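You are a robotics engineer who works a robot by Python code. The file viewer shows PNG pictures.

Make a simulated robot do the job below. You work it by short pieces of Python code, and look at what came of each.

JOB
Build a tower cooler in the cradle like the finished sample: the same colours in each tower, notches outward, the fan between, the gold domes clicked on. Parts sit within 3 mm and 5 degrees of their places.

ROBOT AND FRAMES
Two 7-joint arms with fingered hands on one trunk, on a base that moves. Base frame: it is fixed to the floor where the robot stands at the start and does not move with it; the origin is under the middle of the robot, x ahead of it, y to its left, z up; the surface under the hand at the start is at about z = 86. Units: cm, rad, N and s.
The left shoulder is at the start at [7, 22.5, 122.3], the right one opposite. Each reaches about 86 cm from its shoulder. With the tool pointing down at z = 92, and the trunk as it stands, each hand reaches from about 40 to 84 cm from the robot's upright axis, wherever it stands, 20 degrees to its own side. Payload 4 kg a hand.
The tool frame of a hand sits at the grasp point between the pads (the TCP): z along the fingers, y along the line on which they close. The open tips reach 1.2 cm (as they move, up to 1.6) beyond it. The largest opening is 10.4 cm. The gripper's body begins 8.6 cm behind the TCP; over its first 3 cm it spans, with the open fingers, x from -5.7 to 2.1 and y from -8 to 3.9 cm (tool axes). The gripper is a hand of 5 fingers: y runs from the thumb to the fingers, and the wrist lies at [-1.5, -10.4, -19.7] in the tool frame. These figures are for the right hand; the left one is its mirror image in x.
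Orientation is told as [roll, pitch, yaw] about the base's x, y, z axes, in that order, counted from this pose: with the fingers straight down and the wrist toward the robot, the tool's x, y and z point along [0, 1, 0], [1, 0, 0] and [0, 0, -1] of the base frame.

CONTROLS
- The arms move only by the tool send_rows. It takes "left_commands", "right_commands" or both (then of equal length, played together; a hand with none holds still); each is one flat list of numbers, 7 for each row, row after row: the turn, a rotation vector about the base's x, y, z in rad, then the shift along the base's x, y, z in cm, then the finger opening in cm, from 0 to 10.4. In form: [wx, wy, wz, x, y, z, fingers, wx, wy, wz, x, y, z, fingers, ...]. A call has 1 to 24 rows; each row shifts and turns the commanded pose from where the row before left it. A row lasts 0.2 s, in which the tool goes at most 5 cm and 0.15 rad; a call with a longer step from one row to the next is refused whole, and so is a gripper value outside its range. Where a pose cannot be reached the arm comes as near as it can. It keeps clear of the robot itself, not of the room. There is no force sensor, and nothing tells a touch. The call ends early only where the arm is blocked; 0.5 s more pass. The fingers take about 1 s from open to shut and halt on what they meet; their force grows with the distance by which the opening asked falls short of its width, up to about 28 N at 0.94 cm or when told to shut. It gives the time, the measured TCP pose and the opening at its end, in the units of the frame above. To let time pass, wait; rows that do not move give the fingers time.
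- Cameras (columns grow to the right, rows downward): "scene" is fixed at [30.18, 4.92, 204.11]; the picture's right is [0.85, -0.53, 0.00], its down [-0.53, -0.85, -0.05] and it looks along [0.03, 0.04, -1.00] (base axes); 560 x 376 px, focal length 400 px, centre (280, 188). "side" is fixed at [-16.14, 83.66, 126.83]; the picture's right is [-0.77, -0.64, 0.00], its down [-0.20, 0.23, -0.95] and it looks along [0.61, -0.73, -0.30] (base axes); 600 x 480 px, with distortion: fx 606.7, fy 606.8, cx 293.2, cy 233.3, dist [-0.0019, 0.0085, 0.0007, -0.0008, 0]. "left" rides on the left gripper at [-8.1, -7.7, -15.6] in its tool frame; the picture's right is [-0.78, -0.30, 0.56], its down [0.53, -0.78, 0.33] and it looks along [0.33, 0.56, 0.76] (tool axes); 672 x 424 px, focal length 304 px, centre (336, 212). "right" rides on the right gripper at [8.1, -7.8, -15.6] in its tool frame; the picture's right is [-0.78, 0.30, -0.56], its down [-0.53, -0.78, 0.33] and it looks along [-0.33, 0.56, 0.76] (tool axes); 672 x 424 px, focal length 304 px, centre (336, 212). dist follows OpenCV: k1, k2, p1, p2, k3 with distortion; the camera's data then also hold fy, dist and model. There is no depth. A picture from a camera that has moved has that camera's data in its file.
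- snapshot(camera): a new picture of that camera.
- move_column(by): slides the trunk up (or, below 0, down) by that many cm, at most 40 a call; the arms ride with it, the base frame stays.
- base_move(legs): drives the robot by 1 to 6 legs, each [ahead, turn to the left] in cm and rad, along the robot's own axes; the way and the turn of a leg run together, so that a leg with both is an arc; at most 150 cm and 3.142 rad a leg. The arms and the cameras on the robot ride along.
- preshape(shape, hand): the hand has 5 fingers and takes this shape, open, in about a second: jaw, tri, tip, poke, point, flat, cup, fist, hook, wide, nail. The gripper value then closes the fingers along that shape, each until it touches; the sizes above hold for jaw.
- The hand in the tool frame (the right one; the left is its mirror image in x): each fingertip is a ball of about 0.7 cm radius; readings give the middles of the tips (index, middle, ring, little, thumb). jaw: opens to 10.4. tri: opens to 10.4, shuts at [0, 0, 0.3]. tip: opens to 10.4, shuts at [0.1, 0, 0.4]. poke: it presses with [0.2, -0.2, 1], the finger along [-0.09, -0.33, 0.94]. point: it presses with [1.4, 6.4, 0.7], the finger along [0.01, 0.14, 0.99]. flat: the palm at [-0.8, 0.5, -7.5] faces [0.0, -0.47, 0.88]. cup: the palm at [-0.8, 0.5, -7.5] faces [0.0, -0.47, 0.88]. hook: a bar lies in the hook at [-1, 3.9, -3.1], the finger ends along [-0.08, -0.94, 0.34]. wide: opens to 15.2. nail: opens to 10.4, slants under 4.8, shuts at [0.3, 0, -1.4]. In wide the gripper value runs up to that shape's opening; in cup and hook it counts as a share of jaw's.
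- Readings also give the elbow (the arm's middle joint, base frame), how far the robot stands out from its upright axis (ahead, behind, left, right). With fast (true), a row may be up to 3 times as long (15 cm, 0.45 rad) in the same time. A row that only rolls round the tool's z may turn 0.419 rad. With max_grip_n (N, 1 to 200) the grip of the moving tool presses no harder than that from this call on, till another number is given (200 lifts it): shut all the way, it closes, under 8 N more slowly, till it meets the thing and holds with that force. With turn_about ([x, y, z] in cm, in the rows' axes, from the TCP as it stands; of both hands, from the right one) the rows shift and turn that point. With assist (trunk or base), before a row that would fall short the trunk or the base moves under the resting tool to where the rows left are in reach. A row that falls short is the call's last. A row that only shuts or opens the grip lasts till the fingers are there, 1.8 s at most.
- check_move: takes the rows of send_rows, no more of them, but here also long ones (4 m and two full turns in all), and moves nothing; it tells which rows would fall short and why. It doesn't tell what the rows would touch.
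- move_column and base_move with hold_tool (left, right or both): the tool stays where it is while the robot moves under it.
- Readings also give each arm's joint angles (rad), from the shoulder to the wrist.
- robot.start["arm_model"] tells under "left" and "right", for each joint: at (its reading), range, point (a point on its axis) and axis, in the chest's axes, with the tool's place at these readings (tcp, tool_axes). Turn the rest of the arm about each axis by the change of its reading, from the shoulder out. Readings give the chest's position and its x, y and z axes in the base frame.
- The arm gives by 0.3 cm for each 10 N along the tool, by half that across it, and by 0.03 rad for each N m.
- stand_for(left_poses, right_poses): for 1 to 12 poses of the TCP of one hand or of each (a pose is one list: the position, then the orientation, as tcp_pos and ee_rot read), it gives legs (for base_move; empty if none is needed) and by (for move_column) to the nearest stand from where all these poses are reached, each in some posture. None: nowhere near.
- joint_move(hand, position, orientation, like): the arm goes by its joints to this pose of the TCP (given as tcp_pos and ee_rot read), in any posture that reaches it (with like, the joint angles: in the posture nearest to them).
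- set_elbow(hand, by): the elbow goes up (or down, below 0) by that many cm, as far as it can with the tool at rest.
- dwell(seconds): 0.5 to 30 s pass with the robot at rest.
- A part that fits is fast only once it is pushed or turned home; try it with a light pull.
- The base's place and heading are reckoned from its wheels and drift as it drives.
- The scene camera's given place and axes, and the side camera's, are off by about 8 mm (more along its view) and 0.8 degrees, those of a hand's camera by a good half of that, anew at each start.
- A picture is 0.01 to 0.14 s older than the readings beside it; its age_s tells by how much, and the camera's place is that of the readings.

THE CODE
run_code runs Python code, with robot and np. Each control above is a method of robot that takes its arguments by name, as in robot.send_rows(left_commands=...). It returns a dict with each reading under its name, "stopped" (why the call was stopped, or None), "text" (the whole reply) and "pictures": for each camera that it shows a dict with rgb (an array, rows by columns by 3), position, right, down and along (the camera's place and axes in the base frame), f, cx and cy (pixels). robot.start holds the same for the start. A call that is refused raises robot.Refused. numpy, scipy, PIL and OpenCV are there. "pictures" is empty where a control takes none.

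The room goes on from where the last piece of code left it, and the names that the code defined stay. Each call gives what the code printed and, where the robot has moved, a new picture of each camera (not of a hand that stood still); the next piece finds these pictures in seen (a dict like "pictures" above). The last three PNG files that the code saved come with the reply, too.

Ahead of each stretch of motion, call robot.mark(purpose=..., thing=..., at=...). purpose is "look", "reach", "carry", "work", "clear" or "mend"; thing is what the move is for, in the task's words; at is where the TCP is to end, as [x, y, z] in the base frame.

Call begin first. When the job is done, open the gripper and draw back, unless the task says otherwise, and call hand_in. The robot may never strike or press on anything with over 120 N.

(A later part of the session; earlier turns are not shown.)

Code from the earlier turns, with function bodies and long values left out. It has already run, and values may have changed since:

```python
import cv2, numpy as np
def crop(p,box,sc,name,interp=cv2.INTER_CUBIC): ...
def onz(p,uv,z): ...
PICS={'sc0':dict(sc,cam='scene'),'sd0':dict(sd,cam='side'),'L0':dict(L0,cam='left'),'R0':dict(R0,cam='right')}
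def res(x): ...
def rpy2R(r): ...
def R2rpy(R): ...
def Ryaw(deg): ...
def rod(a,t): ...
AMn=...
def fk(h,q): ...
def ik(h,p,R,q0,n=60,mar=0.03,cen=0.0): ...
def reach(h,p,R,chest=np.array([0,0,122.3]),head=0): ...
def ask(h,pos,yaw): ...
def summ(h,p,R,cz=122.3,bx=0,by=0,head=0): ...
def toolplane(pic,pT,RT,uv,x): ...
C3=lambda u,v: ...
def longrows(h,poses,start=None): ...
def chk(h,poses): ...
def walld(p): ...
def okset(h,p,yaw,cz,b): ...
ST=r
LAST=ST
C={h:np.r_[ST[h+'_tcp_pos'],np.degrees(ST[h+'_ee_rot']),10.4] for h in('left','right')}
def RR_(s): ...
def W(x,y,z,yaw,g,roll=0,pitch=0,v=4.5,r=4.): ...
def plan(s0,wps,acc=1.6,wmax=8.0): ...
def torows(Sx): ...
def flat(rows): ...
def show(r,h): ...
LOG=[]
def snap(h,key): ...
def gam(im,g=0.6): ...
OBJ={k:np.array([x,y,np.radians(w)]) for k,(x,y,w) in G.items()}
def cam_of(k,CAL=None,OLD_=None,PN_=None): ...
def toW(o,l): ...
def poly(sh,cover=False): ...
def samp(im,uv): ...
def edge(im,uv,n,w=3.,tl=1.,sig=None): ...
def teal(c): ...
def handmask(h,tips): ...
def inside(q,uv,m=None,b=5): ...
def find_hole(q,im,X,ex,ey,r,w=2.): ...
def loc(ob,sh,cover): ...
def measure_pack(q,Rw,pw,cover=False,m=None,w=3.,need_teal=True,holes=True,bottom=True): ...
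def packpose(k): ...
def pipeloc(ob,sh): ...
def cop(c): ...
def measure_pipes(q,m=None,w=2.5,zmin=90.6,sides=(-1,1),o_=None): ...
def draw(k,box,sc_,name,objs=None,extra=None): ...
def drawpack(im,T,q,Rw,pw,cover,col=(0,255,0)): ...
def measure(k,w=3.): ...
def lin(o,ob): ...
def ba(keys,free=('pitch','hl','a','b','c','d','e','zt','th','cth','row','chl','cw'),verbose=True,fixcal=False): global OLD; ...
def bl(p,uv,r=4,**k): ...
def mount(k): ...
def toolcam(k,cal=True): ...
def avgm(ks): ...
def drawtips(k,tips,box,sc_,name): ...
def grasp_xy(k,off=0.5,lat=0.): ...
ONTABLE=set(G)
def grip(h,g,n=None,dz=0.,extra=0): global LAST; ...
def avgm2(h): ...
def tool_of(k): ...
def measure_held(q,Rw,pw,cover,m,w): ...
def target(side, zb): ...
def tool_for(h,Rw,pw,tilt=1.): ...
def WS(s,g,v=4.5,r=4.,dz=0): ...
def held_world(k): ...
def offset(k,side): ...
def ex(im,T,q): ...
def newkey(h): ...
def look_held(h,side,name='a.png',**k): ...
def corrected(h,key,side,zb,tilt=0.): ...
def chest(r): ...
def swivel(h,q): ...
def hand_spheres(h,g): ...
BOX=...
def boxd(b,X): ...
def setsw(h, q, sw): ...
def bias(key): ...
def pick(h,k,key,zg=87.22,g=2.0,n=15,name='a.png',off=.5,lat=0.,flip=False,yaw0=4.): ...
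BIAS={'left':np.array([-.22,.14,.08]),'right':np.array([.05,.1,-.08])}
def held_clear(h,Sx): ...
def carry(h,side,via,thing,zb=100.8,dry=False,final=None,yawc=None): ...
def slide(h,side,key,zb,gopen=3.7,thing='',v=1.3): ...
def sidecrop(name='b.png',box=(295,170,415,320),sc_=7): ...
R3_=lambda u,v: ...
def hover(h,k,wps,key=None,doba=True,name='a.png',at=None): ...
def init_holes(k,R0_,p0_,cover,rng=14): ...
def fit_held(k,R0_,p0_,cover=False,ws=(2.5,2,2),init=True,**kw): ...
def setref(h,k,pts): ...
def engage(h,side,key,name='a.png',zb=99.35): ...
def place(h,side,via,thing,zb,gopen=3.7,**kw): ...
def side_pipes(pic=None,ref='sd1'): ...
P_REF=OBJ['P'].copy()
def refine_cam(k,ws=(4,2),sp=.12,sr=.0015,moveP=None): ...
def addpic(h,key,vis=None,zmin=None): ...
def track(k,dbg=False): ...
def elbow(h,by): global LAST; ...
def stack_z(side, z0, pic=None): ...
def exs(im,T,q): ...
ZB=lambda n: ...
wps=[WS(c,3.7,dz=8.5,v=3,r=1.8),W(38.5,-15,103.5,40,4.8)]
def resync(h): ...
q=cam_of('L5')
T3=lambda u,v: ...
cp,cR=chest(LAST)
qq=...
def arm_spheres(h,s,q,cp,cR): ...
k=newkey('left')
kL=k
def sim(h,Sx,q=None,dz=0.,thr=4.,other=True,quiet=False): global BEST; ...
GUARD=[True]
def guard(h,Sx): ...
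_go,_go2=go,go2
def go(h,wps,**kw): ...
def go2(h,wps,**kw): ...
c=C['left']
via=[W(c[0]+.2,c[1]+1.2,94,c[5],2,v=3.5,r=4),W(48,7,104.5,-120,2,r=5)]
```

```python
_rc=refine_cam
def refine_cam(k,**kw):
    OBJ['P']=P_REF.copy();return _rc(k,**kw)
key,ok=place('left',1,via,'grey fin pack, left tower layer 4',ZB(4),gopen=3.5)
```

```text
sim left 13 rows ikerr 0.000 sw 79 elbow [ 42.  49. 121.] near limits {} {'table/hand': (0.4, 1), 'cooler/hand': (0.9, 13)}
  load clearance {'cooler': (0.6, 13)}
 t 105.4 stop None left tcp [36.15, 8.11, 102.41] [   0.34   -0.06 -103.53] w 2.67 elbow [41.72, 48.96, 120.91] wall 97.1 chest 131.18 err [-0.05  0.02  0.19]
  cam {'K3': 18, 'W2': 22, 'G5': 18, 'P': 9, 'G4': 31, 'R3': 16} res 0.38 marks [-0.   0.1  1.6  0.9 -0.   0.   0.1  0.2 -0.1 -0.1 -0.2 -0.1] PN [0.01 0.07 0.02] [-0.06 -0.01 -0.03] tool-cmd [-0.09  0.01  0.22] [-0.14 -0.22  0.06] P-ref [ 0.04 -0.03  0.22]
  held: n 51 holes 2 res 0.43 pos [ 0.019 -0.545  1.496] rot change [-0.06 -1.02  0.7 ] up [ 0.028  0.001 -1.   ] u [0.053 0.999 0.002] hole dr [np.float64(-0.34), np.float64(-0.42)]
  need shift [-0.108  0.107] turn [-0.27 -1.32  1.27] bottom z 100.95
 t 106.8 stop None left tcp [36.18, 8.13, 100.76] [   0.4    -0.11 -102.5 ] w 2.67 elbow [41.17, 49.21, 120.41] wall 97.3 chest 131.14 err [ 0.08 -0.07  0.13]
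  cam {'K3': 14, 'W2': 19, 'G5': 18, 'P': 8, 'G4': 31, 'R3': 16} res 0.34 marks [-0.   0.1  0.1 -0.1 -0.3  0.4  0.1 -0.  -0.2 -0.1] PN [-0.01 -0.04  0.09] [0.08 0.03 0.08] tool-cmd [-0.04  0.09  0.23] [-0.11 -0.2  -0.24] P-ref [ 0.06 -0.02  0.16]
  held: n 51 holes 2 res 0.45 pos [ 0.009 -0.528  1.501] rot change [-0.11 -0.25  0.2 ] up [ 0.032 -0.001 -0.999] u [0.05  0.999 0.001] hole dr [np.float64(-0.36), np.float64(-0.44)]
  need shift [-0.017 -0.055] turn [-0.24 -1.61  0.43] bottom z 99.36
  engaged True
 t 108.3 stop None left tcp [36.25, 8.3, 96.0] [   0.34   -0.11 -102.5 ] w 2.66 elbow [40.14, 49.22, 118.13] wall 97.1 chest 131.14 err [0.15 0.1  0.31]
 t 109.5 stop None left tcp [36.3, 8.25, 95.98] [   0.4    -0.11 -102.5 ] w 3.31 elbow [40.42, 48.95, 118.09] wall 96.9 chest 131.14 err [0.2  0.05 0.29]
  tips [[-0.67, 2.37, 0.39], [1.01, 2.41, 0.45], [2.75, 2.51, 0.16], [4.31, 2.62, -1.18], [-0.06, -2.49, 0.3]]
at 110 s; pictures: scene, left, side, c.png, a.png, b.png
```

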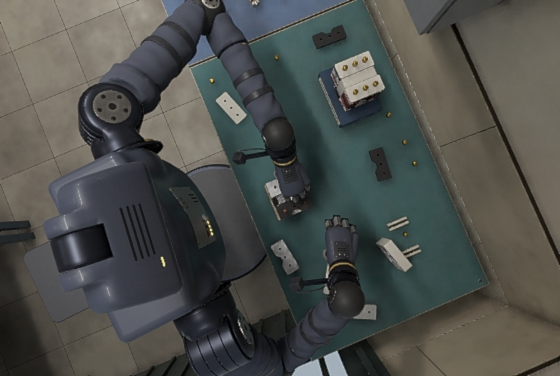

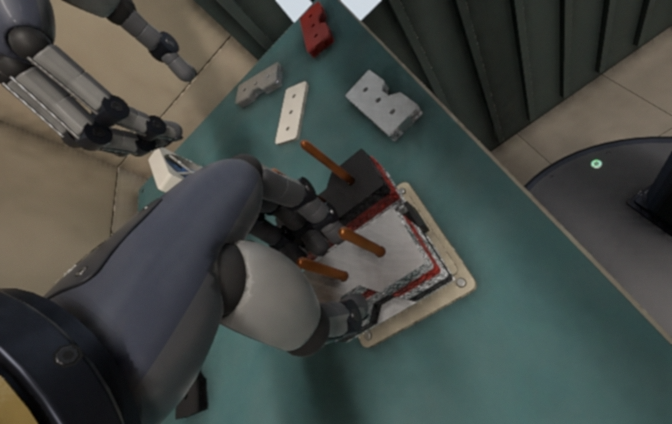

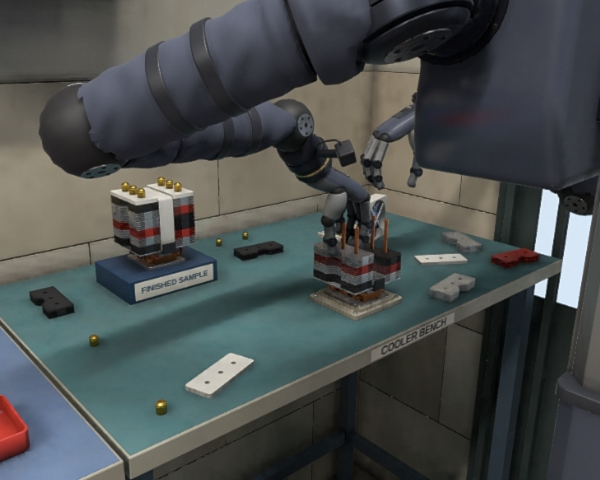

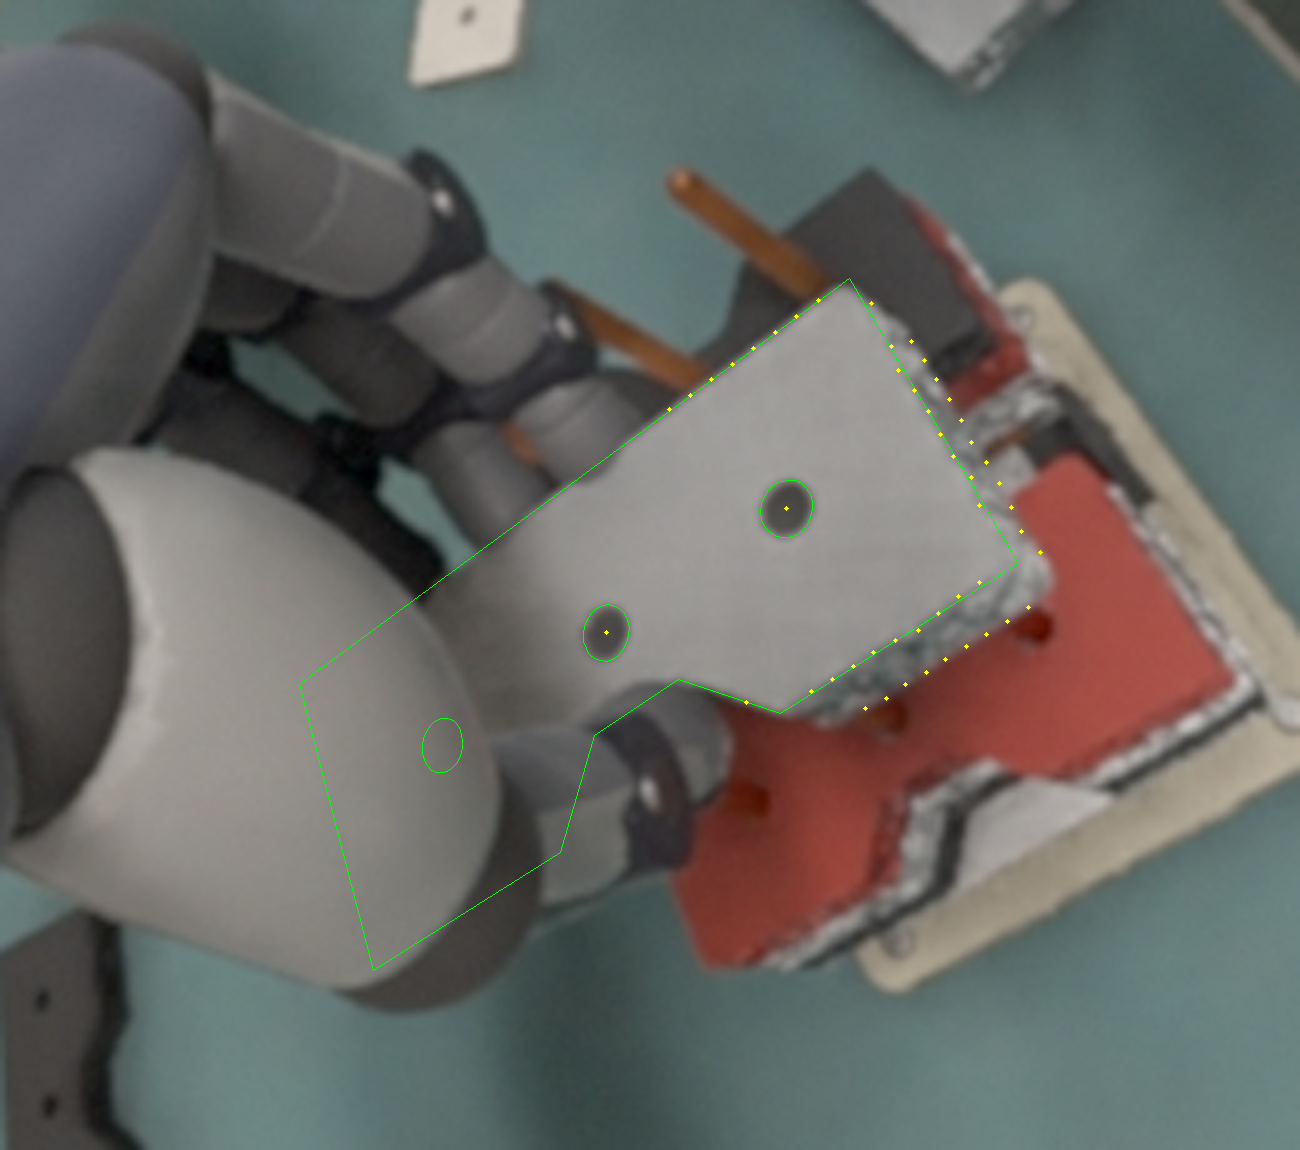

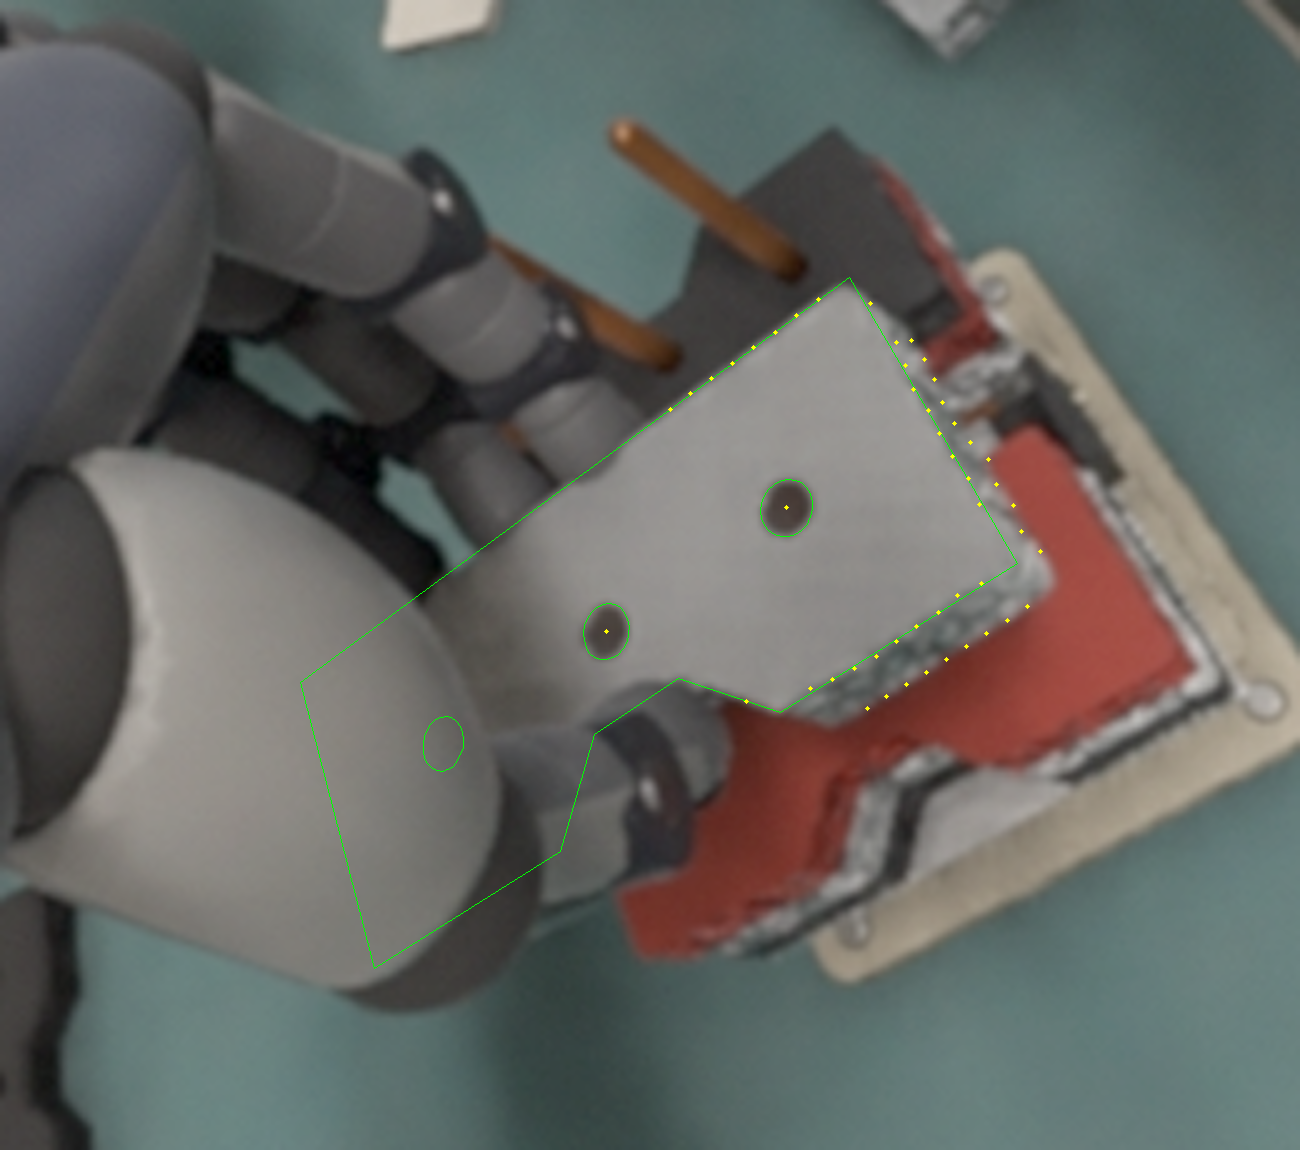

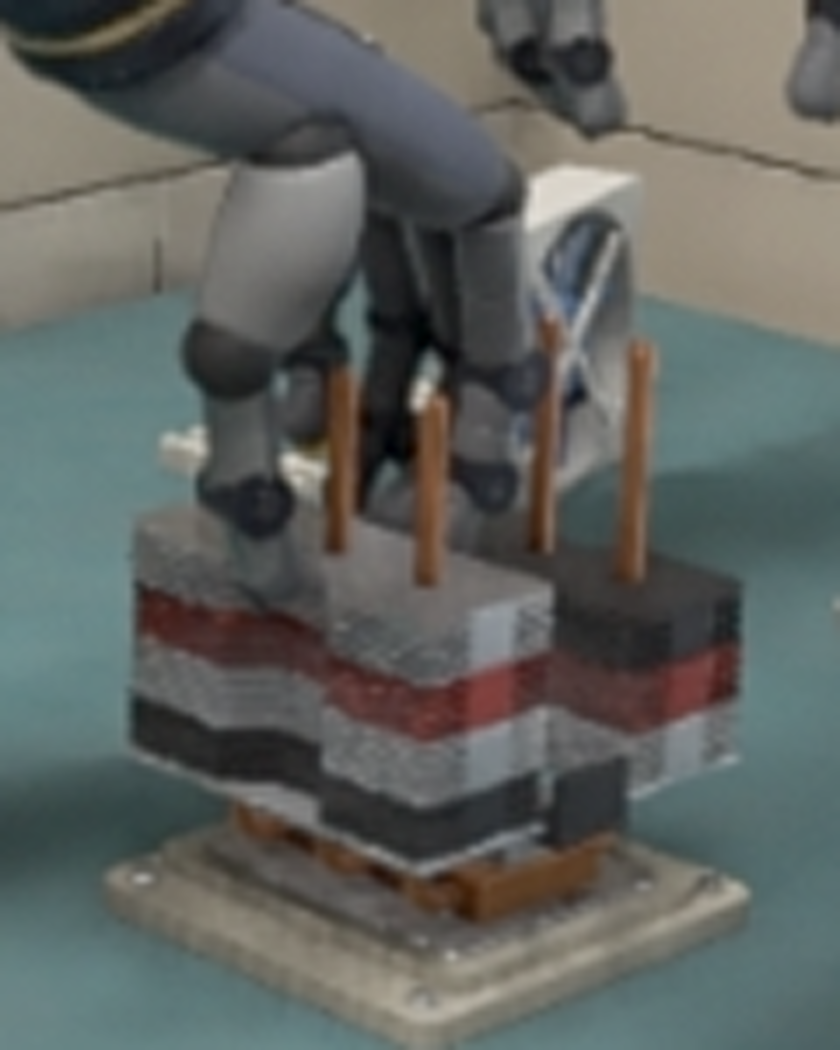

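```python
def okset(h,p,yaw,cz,b=(4.75,12.6,-5.6),roll=0,pitch=0):
    sg=1 if h=='left' else -1
    ch=np.array([b[0],b[1],cz]);hd=np.radians(b[2]);Rc=rod([0,0,1.],hd)
    o,d=reach(h,p,rpy2R(np.radians([roll,pitch,yaw])),ch,hd)
    if o is None: return 'X%.0f'%d
    s=''
    for sw,bend,E in o[:14]:
        El=E-ch; Ew=Rc@El+ch; u=(El-[6.98,22.5*sg,0])/33.06;c='o'
        if walld(Ew)<(12.7 if Ew[0]<33 else 10): c='W'
        if Ew[2]<97 : c='T'
        if u[1]*sg<-0.38: c='j'
        if bend>111: c='b'
        s+=c
    return s+'%3.0f'%d
need=[('right','place',(35,2.3,102),83),('right','placeL',(36,8.8,102),81),('right','placeLlo',(36,8.8,97),81),('right','G5rev',(35,-33.7,87.2),54),('right','G5revHi',(35,-32,95),54),('right','G4',(25.7,-9,87.2),-1),('right','G4hi',(27,-9,94),10),('right','R3',(22.8,-31.3,87.2),-21),('right','R3hi',(24,-30,94),-10),
('right','W2',(33.6,-21.6,87),48),('right','fan97',(51.6,-24.3,94.7),97),('right','fan7',(51.6,-24.3,94.7),7),('right','fanP-10',(35.5,5.5,99),-9.6),('right','fanP-10hi',(35.5,5.5,109),-9.6),('right','fanP170',(35.5,5.5,99),170),('right','fanP170hi',(35.5,5.5,109),170),('right','fanP80hi',(35.5,5.5,109),80),
('left','fan-83',(51.6,-24.3,94.7),-83),('left','fanP-10',(35.5,5.5,99),-9.6),('left','fanP-10hi',(35.5,5.5,109),-9.6),('left','K1',(71.5,38.6,87.2),-101),('left','K1hi',(70,38.6,98),-101),('left','W1',(35.3,36.6,87),9.6),('left','W1b',(35.3,36.6,87),-170.4),('left','place',(36,8.3,102),-103),
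('right','D1',(73.6,10.2,87.2),40),('right','D2',(73.2,.8,87.2),40),('right','D3',(72,-6,87.2),45),('right','D4',(58.5,-22,87.2),60),('left','D5',(54.5,42.6,87.2),-80),('left','D6',(34,47,87.2),-100),('left','D2',(73.2,.8,87.2),-30)]
for h,n,p,yw in need: print(h[0],n.ljust(10),'  '.join(okset(h,p,yw,cz).ljust(17) for cz in (120,124,131,136,140,144)))
```

```text
r place      bbbToooWWWWWWo 26  bbboooWWWWWWoo 26  bbooooWWWWWWoo 27  boooooWWWWWWoo 30  ooooooWWWWWooo 32  ooooooWWWWWooo 34
r placeL     bbbToooooooooo 28  bbbooooooooooo 28  booooooooooooo 29  oooooooooooooo 31  oooooooooooooo 33  oooooooooooooo 36
r placeLlo   bbTTTooooooooo 28  bbTToooooooooo 29  oooooooooooooo 31  oooooooooooooo 34  oooooooooooooo 36  oooooooooooooo 39
r G5rev      bbbTTWWWWWWWWW 41  bbbToWWWWWWWWW 42  booooWWWWWWWWW 45  ooooooWWWWWWWW 48  ooooooWWWWWWWW 51  oooooooWWWWWWW 53
r G5revHi    bbbbWWWWWWWWWW 37  bbbbWWWWWWWWWW 38  bbbooWWWWWWWWW 40  bboooWWWWWWWWW 43  boooooWWWWWWWW 45  ooooooWWWWWWWW 47
r G4         X14                X18                ooooWWWWWWWWWo 25  ooooWWWWWWWWWo 30  oooooWWWWWWWoo 34  oooooWWWWWWWoo 38
r G4hi       X10                X13                X19                oooooWWWWWWWWW 24  oooooWWWWWWWWW 27  ooooooWWWWWWWW 31
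r R3         TTTTTTooooWWWW 23  TTTTooooooWWWW 25  ooooooooooWWWW 31  ooooooooooWWWW 35  ooooooooooWWWW 38  oooooooooooWWW 42
r R3hi       X21                bTTToooooWWWWW 22  oooooooooWWWWW 26  ooooooooooWWWW 30  ooooooooooWWWW 33  ooooooooooWWWW 36
r W2         bbTTTTWWWWWWWW 30  bTTTToWWWWWWWW 32  ooooooWWWWWWWW 36  oooooooWWWWWWW 40  oooooooWWWWWWW 43  oooooooWWWWWWW 46
r fan97      bbbbbWWWWWWWWW 51  bbbboWWWWWWWWW 52  bbboooWWWWWWWW 53  bbooooWWWWWWWW 55  booooooWWWWWWW 57  ooooooooooWooo 59
r fan7       TTTTTWWWWWWWWW 36  TTTToWWWWWWWWW 37  oooooWWWWWWWWW 40  oooooWWWWWWWWW 42  ooooooWWWWWWWW 44  ooooooWWWWWWWW 47
r fanP-10    bbbbbbbbbboooo 22  bbbbbbbbbooooo 23  oobbbbbboooooo 26  oooooooooooooo 28  oooooooooooooo 31  oooooooooooooo 34
r fanP-10hi  bbbbbbbbbboooo 24  bbbbbbbbbboooo 23  bbbbbbbbbboooo 23  bbbbbbbbbooooo 24  obbbbbbboooooo 25  oooobbbooooooo 27
r fanP170    bbbbbbbooooooo 40  bbbbbboooooooo 40  bbbbbboooooooo 42  bbbbbooooooooo 43  bbbbbooooooooo 45  bbbboooooooooo 47
r fanP170hi  bbbbbbbooooooo 41  bbbbbbbooooooo 40  bbbbbbbooooooo 40  bbbbbboooooooo 40  bbbbbboooooooo 41  bbbbbboooooooo 43
r fanP80hi   bbbboooooWWWoo 28  bbbbooooWWWooo 27  bbboooooWWWooo 26  bboooooWWWoooo 27  booooooWWWoooo 29  oooooooWWWoooo 30
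l fan-83     jjjjjjjjjjjjjj 62  jjjjjjjjjjjjjj 62  X63                X65                X66                X68              
l fanP-10    bbbbbbbbbooooo 28  bbbbbbbbbooooo 29  oobbbbbooooooo 31  oooooooooooooo 33  oooooooooooooo 35  oooooooooooooj 38
l fanP-10hi  bbbbbbbbbboooo 29  bbbbbbbbbboooo 28  bbbbbbbbbooooo 28  bbbbbbbboooooo 29  obbbbbbboooooo 30  oooooooooooooo 32
l K1         X64                X65                X67                X69                X71                X73              
l K1hi       bbbooooooooooo 61  bboooooooooooo 62  oooooooooooooo 63  X64                X65                X67              
l W1         X17                X21                oooooooooooooo 27  oooooooooooooo 31  oooooooooooooo 35  oooooooooooooo 39
l W1b        bbbbbbbboooooo 35  bbbbbbbooooooo 36  bbbbbbbooooooo 40  bbbbbboooooooo 43  bbbbbooooooooo 46  bbbboooooooooo 49
l place      bbbToooooooooo 31  bbbooooooooooo 31  booooooooooooo 32  oooooooooooooo 34  oooooooooooooo 36  oooooooooooooo 38
r D1         oooooooooooooo 60  oooooooooooooo 61  oooooooooooooo 63  X65                X67                X69              
r D2         oooooooooooooo 58  oooooooooooooo 59  oooooooooooooo 62  X64                X66                X68              
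r D3         oooooooooooooo 58  oooooooooooooo 59  oooooooooooooo 61  oooooooooooooo 63  X65                X67              
r D4         TTToooWWWWWWWW 52  ooooooWWWWWWWW 53  oooooooWWWWWWo 55  ooooooooooWooo 58  oooooooooooooo 60  oooooooooooooo 62
l D5         bbTTTooooooooo 46  bbTooooooooooo 48  oooooooooooooo 51  oooooooooooooo 53  oooooooooooooo 55  oooooooooooooo 58
l D6         bbbbbToooooooo 35  bbbbbooooooooo 37  bbbboooooooooo 41  bbbooooooooooo 44  bbbooooooooooo 46  booooooooooooo 49
l D2         oooooooooooooo 59  oooooooooooooo 60  oooooooooooooo 63  X65                X67                X69
at 110 s; pictures: none, as the robot has not moved
```

```python
c=C['left'].copy();o=OBJ['K1'];ywK=np.degrees(o[2])+90
wps=[WS(c,3.5,dz=7,v=3,r=1.8),W(50,37,104,-55,8,r=9),W(o[0]-1,o[1]+.5,95,ywK,10.4)]
sim('left',plan(c,wps));ZM=95.8
kL=hover('left','K1',wps,doba=False,name='b.png')
c=C['right'].copy();xy,yw=grasp_xy('K3')
wps=[W(54,-5,103,10,4.8,r=6),W(xy[0],xy[1],95,yw,4.8)]
q=sim('right',plan(c,wps));sim('right',plan(wps[-1][0],[W(*xy,87.2,yw,4.8)]),q=q)
```

```text
sim left 18 rows ikerr 0.001 sw 90 elbow [ 35.  58. 123.] near limits {} {'cooler/hand': (-3.3, 1), 'cooler/palm': (2.0, 1)}
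 t 113.6 stop None left tcp [70.67, 39.71, 95.27] [  0.34  -0.17 -11.29] w 10.04 elbow [34.5, 58.47, 122.35] wall 105.4 chest 131.17 err [0.09 0.06 0.27]
  cam {'K1': 42} res 0.33 marks None PN [-0.01 -0.01  0.01] [ 0.   -0.04  0.04] tool-cmd [0.11 0.04 0.39] [ 0.4  -0.44 -0.03] P-ref [ 0.02  0.01 -0.08]
  sim right 13 rows ikerr 0.001 sw 13 elbow [ 27. -11. 103.] near limits {4: 0.09} {}
  sim right 5 rows ikerr 0.001 sw 13 elbow [ 25. -11. 102.] near limits {} {'table/hand': (0.1, 5), 'cooler/fore': (3.0, 5)}
at 114 s; pictures: scene, left, side, b.png
```

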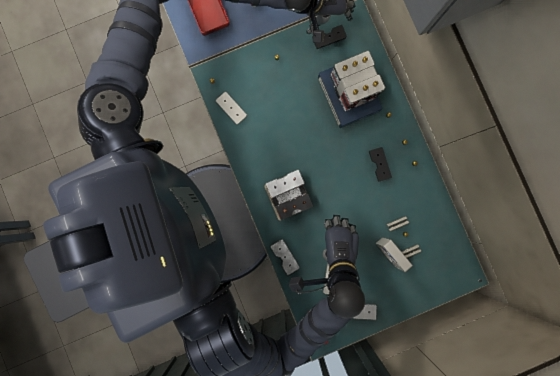

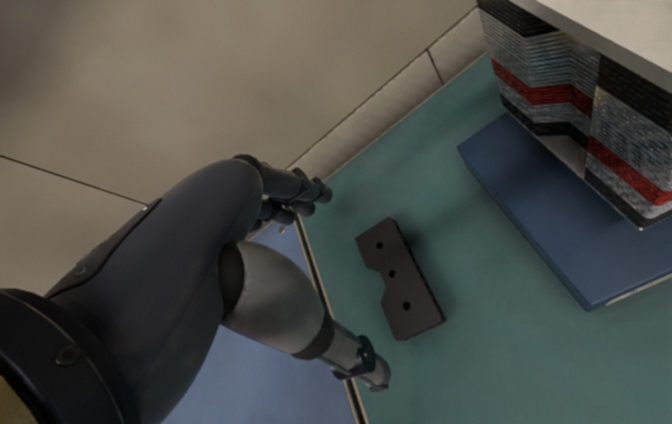

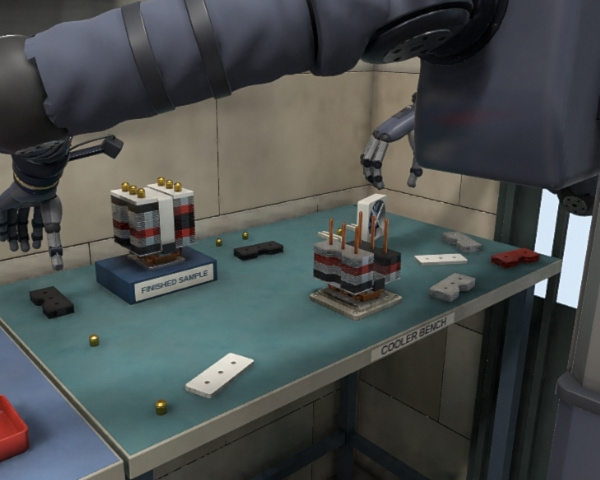

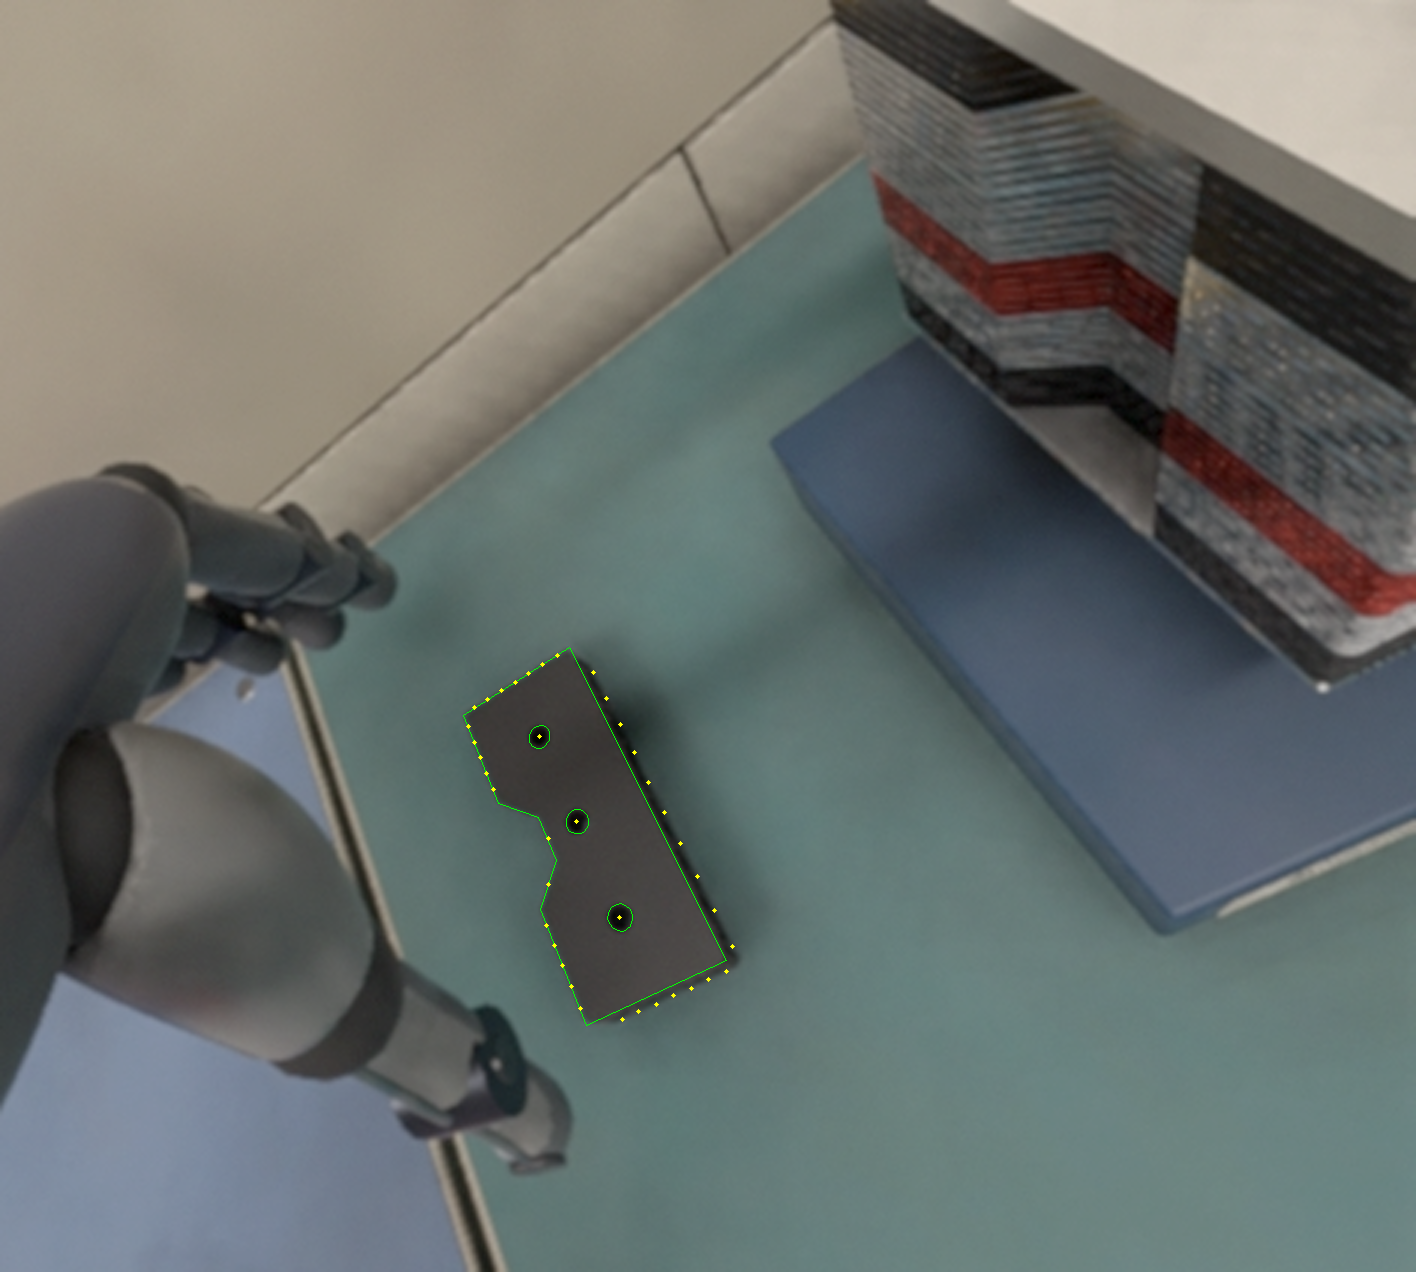

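```python
BOX['plates']=((35.55,5.45,91),(4.95,5.55,5),-9.6)
sim('right',plan(c,wps+[W(*xy,87.2,yw,4.8)]))
kR=hover('right','K3',wps,doba=False,name=None)
key=pick('right','K3',kR,name='a.png')
c=C['right']
via=[W(c[0]-1,c[1],94,c[5],2,v=3.5,r=4),W(50,-1,104,35,2,r=7)]
carry('right',-1,via,'',dry=True)
```

```text
sim right 14 rows ikerr 0.001 sw 13 elbow [ 25. -11. 102.] near limits {4: 0.09} {'table/hand': (0.1, 14), 'cooler/fore': (3.0, 14)}
 t 116.7 stop None right tcp [64.04, -1.35, 95.05] [ -0.06   0.4  -15.07] w 4.68 elbow [29.31, -17.1, 105.58] wall 29.9 chest 131.13 err [ 0.04 -0.    0.05]
  cam {'K3': 32} res 0.22 marks None PN [0.01 0.04 0.01] [-0.17  0.07 -0.02] tool-cmd [-0.03  0.05 -0.09] [-0.07  0.34  0.32] P-ref [ 0.02  0.01 -0.07]
 t 119.1 stop None right tcp [63.88, -1.53, 87.3] [ -0.11   0.34 -15.64] w 2.73 elbow [27.39, -16.24, 104.05] wall 30.5 chest 131.13 err [-0.16 -0.13 -0.01]
  tips [[0.68, 2.0, 0.46], [-1.06, 2.07, 0.27], [-2.77, 1.85, 0.18], [-4.2, 1.8, -1.19], [0.1, -1.95, 0.22]]
  cam {} res -1.00 marks None PN [0. 0. 0.] [0. 0. 0.] tool-cmd [-0.21  0.05 -0.16] [-0.05  0.28  0.2 ] P-ref [0. 0. 0.]
  held: n 53 holes 2 res 0.18 pos [ 0.077 -0.4    1.268] rot change [ 0.44 -0.32  0.59] up [ 0.003  0.003 -1.   ] u [-0.075  0.997  0.003] hole dr [np.float64(0.06), np.float64(0.14)]
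  sim right 19 rows ikerr 0.001 sw 49 elbow [ 20. -31. 108.] near limits {} {'table/hand': (0.7, 1), 'cooler/hand': (0.8, 19), 'ribs/elbow': (3.8, 19)}
  load clearance {'cooler': (0.6, 19)}
at 119 s; pictures: scene, right, side, a.png
```

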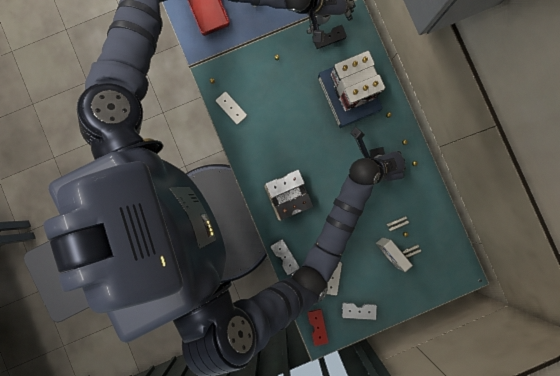

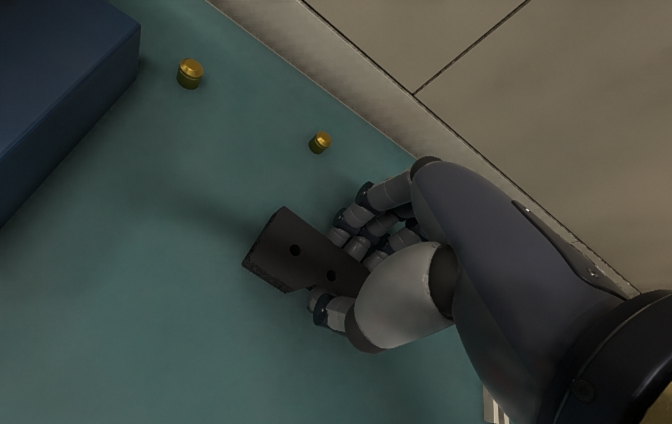

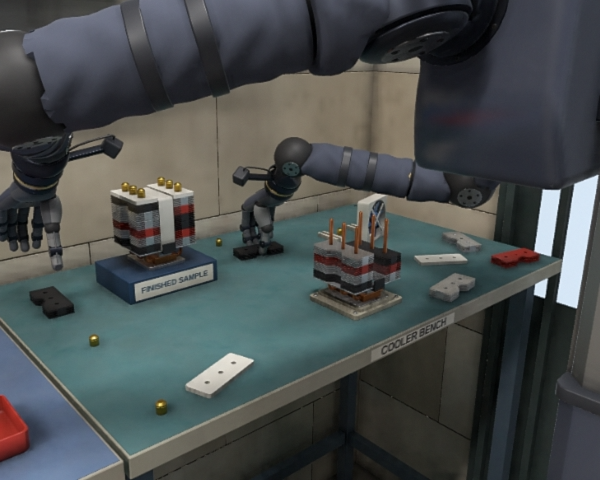

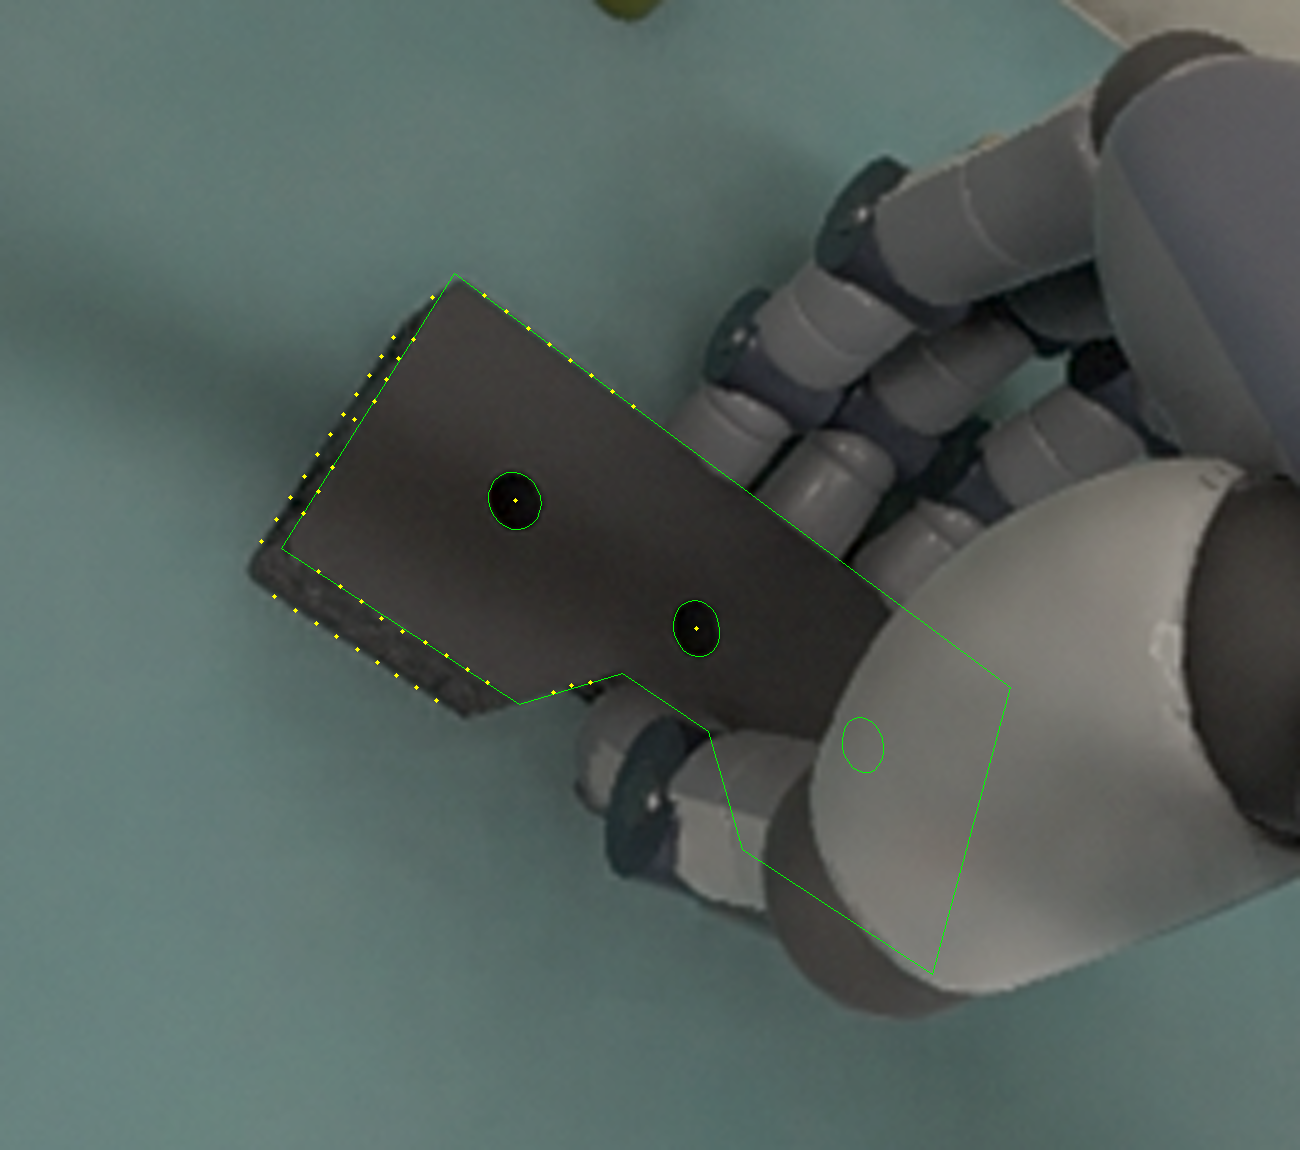

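```python
def ik_soft(h,p,R,q0,m_,k_):
    q,e=ik(h,p,R,q0,mar=0.);rg=AMn[h]['rg']
    g=np.clip((rg[:,0]+m_-q)/m_,0,None)-np.clip((q-rg[:,1]+m_)/m_,0,None)
    if np.any(g):
        t,Rc,P,A=fk(h,q);nv=np.linalg.svd(np.r_[np.cross(A,t-P).T/20,A.T])[2][-1];q,e=ik(h,p,R,q+nv*(nv@g)*k_,mar=0.)
    return q,e
def idx(h,f):
    return [i for i,(hh,c_,r) in enumerate(LOG) if hh==h and f(c_)]
cases=[]
def case(h,i,wps,q0,s0,name):
    cases.append((h,plan(s0,wps),np.array(q0),chest(LOG[i][2]),swivel(h,LOG[i][2][h+'_joint angles']),name))
def prevof(h,i): return [j for j in range(i) if LOG[j][0]==h][-1]
i=0;case('left',0,[(LOG[0][1],4.5,4)],ST['left_joint angles'],np.r_[ST['left_tcp_pos'],np.degrees(ST['left_ee_rot']),10.4],'L first')
i=idx('right',lambda c_:True)[0];case('right',i,[W(50,4,104,40,6.5,r=8),(LOG[i][1],4.5,4)],ST['right_joint angles'],np.r_[ST['right_tcp_pos'],np.degrees(ST['right_ee_rot']),10.4],'R first')
i=idx('right',lambda c_:c_[0]>63 and c_[2]>94)[0];case('right',i,[W(54,-5,103,10,4.8,r=6),(LOG[i][1],4.5,4)],LOG[i-1][2]['right_joint angles'],np.array([37.8,-9.31,103.4,0,0,53.9,4.8]),'R K3')
i=idx('left',lambda c_:c_[1]<-6 and c_[2]>94)[0];j=prevof('left',i);case('left',i,[WS(LOG[j][1],3.7,dz=8.8,v=3,r=1.8),W(46,0,102.5,-122,4.8,r=5),(LOG[i][1],4.5,4)],LOG[j][2]['left_joint angles'],LOG[j][1],'L G3')
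i=idx('right',lambda c_:c_[1]<-35 and c_[2]>94)[0];j=prevof('right',i);case('right',i,[W(47,-14,103,48,4.8,r=8),(LOG[i][1],4.5,4)],setsw('right',LOG[j][2]['right_joint angles'],37),LOG[j][1],'R K4')
print([(c_[-1],round(c_[4])) for c_ in cases])
for m_,k_ in[(.3,0),(.3,.1),(.5,.05),(.5,.15),(.7,.05),(.7,.15),(.9,.05)]:
    out=[]
    for h,Sx,q,(cp,cR),sw,nm in cases:
        for a,b in zip(Sx,Sx[1:]):
            for t in(.5,1): s=a+(b-a)*t;q,e=ik_soft(h,cR.T@(s[:3]-cp),cR.T@RR_(s),q,m_,k_)
        out.append(round(swivel(h,q)))
    print(m_,k_,out)
for h,c_,r in LOG:
    if h=='right':print(c_[[0,1,2,5]].round(0),np.round(r['right_joint angles'],2),round(swivel(h,r['right_joint angles'])))
```

```text
[('L first', 76), ('R first', 37), ('R K3', 31), ('L G3', 68), ('R K4', 42)]
0.3 0 [68, 22, 13, 61, 43]
0.3 0.1 [74, 30, 13, 61, 43]
0.5 0.05 [72, 28, 17, 61, 47]
0.5 0.15 [77, 37, 23, 62, 50]
0.7 0.05 [73, 31, 21, 62, 52]
0.7 0.15 [79, 42, 31, 64, 62]
0.9 0.05 [74, 35, 24, 64, 57]
[51. 14. 96. 55.] [ 0.61  0.22 -0.9   1.8   0.67 -1.32 -0.02] 37
[52. 14. 87. 55.] [ 0.52  0.22 -0.95  1.6   0.62 -1.1  -0.13] 37
[ 35.   2. 102.  85.] [ 0.45  0.68 -0.7   2.36  1.21 -1.48 -0.38] 49
[ 35.   2. 101.  84.] [ 0.41  0.69 -0.71  2.35  1.17 -1.44 -0.41] 50
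[35.  2. 94. 84.] [ 0.29  0.7  -0.78  2.23  1.07 -1.29 -0.55] 51
[35.  2. 94. 84.] [ 0.29  0.71 -0.78  2.24  1.07 -1.29 -0.55] 51
[ 55. -34.  98.  82.] [ 0.82  0.82 -0.5   0.95  1.56 -1.7  -1.63] 54
[ 55. -34.  87.  82.] [ 0.8   0.69 -0.53  0.66  1.48 -1.56 -1.87] 54
[ 35.   2. 102.  84.] [ 0.48  0.69 -0.71  2.37  1.21 -1.47 -0.36] 50
[ 35.   2. 101.  83.] [ 0.42  0.7  -0.73  2.36  1.16 -1.42 -0.37] 51
[35.  2. 94. 83.] [ 0.28  0.71 -0.78  2.25  1.05 -1.28 -0.52] 51
[35.  2. 94. 83.] [ 0.28  0.71 -0.78  2.25  1.05 -1.28 -0.52] 51
[ 35.   2. 103.  83.] [ 0.48  0.7  -0.69  2.4   1.22 -1.48 -0.31] 50
[ 46. -36.  96.  -9.] [-0.12  0.67  0.34  1.95  0.72 -1.3   0.03] 42
[ 45. -36.  87.  -9.] [-0.17  0.58  0.27  1.78  0.65 -1.08 -0.06] 43
[ 35.   2. 102.  86.] [ 0.34  0.54 -0.55  2.35  1.17 -1.65 -0.47] 39
[ 35.   2. 101.  83.] [ 0.29  0.55 -0.55  2.35  1.1  -1.6  -0.46] 39
[35.  2. 94. 83.] [ 0.16  0.57 -0.6   2.24  1.01 -1.45 -0.62] 39
[35.  2. 94. 83.] [ 0.16  0.57 -0.6   2.24  1.   -1.45 -0.62] 39
[ 38. -15. 104.  40.] [ 0.04  0.77 -0.09  2.43  1.16 -1.5  -0.25] 47
[ 64.  -1.  95. -15.] [ 0.62  0.18 -0.7   1.57  0.06 -1.5   0.83] 31
[ 64.  -1.  87. -16.] [ 0.54  0.16 -0.73  1.41 -0.02 -1.31  0.88] 30
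at 119 s; pictures: none, as the robot has not moved
```

```python
_ik=ik
def sim(h,Sx,q=None,dz=0.,thr=4.,other=True,quiet=False):
    global BEST
    cp,cR=chest(LAST);cp=cp+[0,0,dz];q=np.array(LAST[h+'_joint angles'] if q is None else q);best={};o='left' if h=='right' else 'right'
    no,Xo,ro=arm_spheres(o,C[o]+[0,0,dz,0,0,0,0],LAST[o+'_joint angles'],cp,cR);emax=0;lim=np.full(7,9.)
    for i,(a,b) in enumerate(zip(Sx,Sx[1:])):
        for t in(.5,1):
            s=a+(b-a)*t;q,e=ik_soft(h,cR.T@(s[:3]-cp),cR.T@RR_(s),q,.3,.15);emax=max(emax,e);lim=np.minimum(lim,np.minimum(q-AMn[h]['rg'][:,0],AMn[h]['rg'][:,1]-q))
            n,X,r=arm_spheres(h,s,q,cp,cR);Dd={k:boxd(b_,X)-r for k,b_ in BOX.items()}
            Dd['torso']=boxd((cp+cR@[-2,0,-5],(12.5,15,13),-5.6),X)-r+100*np.array([m in('upper',) for m in n])
            if other: Dd['other']=(np.linalg.norm(X[:,None]-Xo[None],axis=2)-ro).min(1)-r
            for k,d in Dd.items():
                for j in np.where(d<thr)[0]:
                    g='hand' if n[j] in('tip','fing','thumb') else n[j]
                    if d[j]<best.get((k,g),(99,))[0]: best[k,g]=(round(float(d[j]),1),i+1)
    BEST=best
    if not quiet: print('  sim',h,len(Sx)-1,'rows ikerr %.3f'%emax,'sw %.0f'%swivel(h,q),'elbow',(fk(h,q)[2][3]@cR.T+cp).round(0),'q2 %.2f'%q[1],'near limits',{j+1:round(float(lim[j]),2) for j in range(7) if lim[j]<.2},{k[0]+'/'+k[1]:v for k,v in best.items()})
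    return q
BIAS['right']=np.array([.0,.04,-.06])
key,ok=place('right',-1,via,'black fin pack, right tower layer 4',ZB(4),gopen=3.45)
```

```text
sim right 19 rows ikerr 0.001 sw 49 elbow [ 20. -31. 108.] q2 0.67 near limits {4: 0.13} {'table/hand': (0.7, 1), 'cooler/hand': (0.8, 19), 'ribs/elbow': (3.9, 19)}
  load clearance {'cooler': (0.6, 19)}
 t 123.3 stop None right tcp [35.22, 2.36, 101.84] [ 0.17  0.   84.86] w 2.59 elbow [20.52, -31.52, 108.31] wall 14.3 chest 131.2 err [ 0.11 -0.03 -0.29]
  cam {'P': 6, 'W1': 22, 'G4': 21} res 0.43 marks [ 0.1  0.   0.1  0.1 -0.1 -0.1  0.4 -0.4  0.  -0.  -0.   0.2] PN [-0.04 -0.02 -0.  ] [-0.1   0.07  0.01] tool-cmd [ 0.02  0.07 -0.31] [0.04 0.11 0.02] P-ref [ 0.05 -0.03 -0.04]
  held: n 53 holes 2 res 0.36 pos [ 0.009 -0.416  1.3  ] rot change [ 0.45 -0.36  0.34] up [ 0.01   0.011 -1.   ] u [-0.065  0.998  0.01 ] hole dr [np.float64(0.01), np.float64(-0.04)]
  need shift [-0.042 -0.037] turn [ 0.64  0.39 -0.65] bottom z 100.52
 t 124.3 stop None right tcp [35.23, 2.4, 101.07] [ 0.17 -0.06 84.17] w 2.61 elbow [19.56, -31.5, 108.08] wall 14.2 chest 131.2 err [0.15 0.05 0.11]
  cam {'P': 5, 'W1': 23, 'G4': 19} res 0.40 marks [ 0.2 -0.   0.1  0.   0.1  0.1 -0.1 -0.1 -0.1 -0.2 -0.1  0.2] PN [-0.07  0.01  0.17] [ 0.01 -0.02  0.04] tool-cmd [-0.03  0.1   0.01] [0.05 0.13 0.07] P-ref [ 0.04 -0.05  0.03]
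  held: n 50 holes 2 res 0.32 pos [-0.042 -0.464  1.261] rot change [ 0.35 -0.15 -0.98] up [ 0.013  0.017 -1.   ] u [-0.048  0.999  0.016] hole dr [np.float64(-0.06), np.float64(0.01)]
  need shift [0.002 0.004] turn [ 1.    0.49 -0.96] bottom z 99.71
  engaged False
at 124 s; pictures: scene, right, side, c.png, a.png, b.png
```

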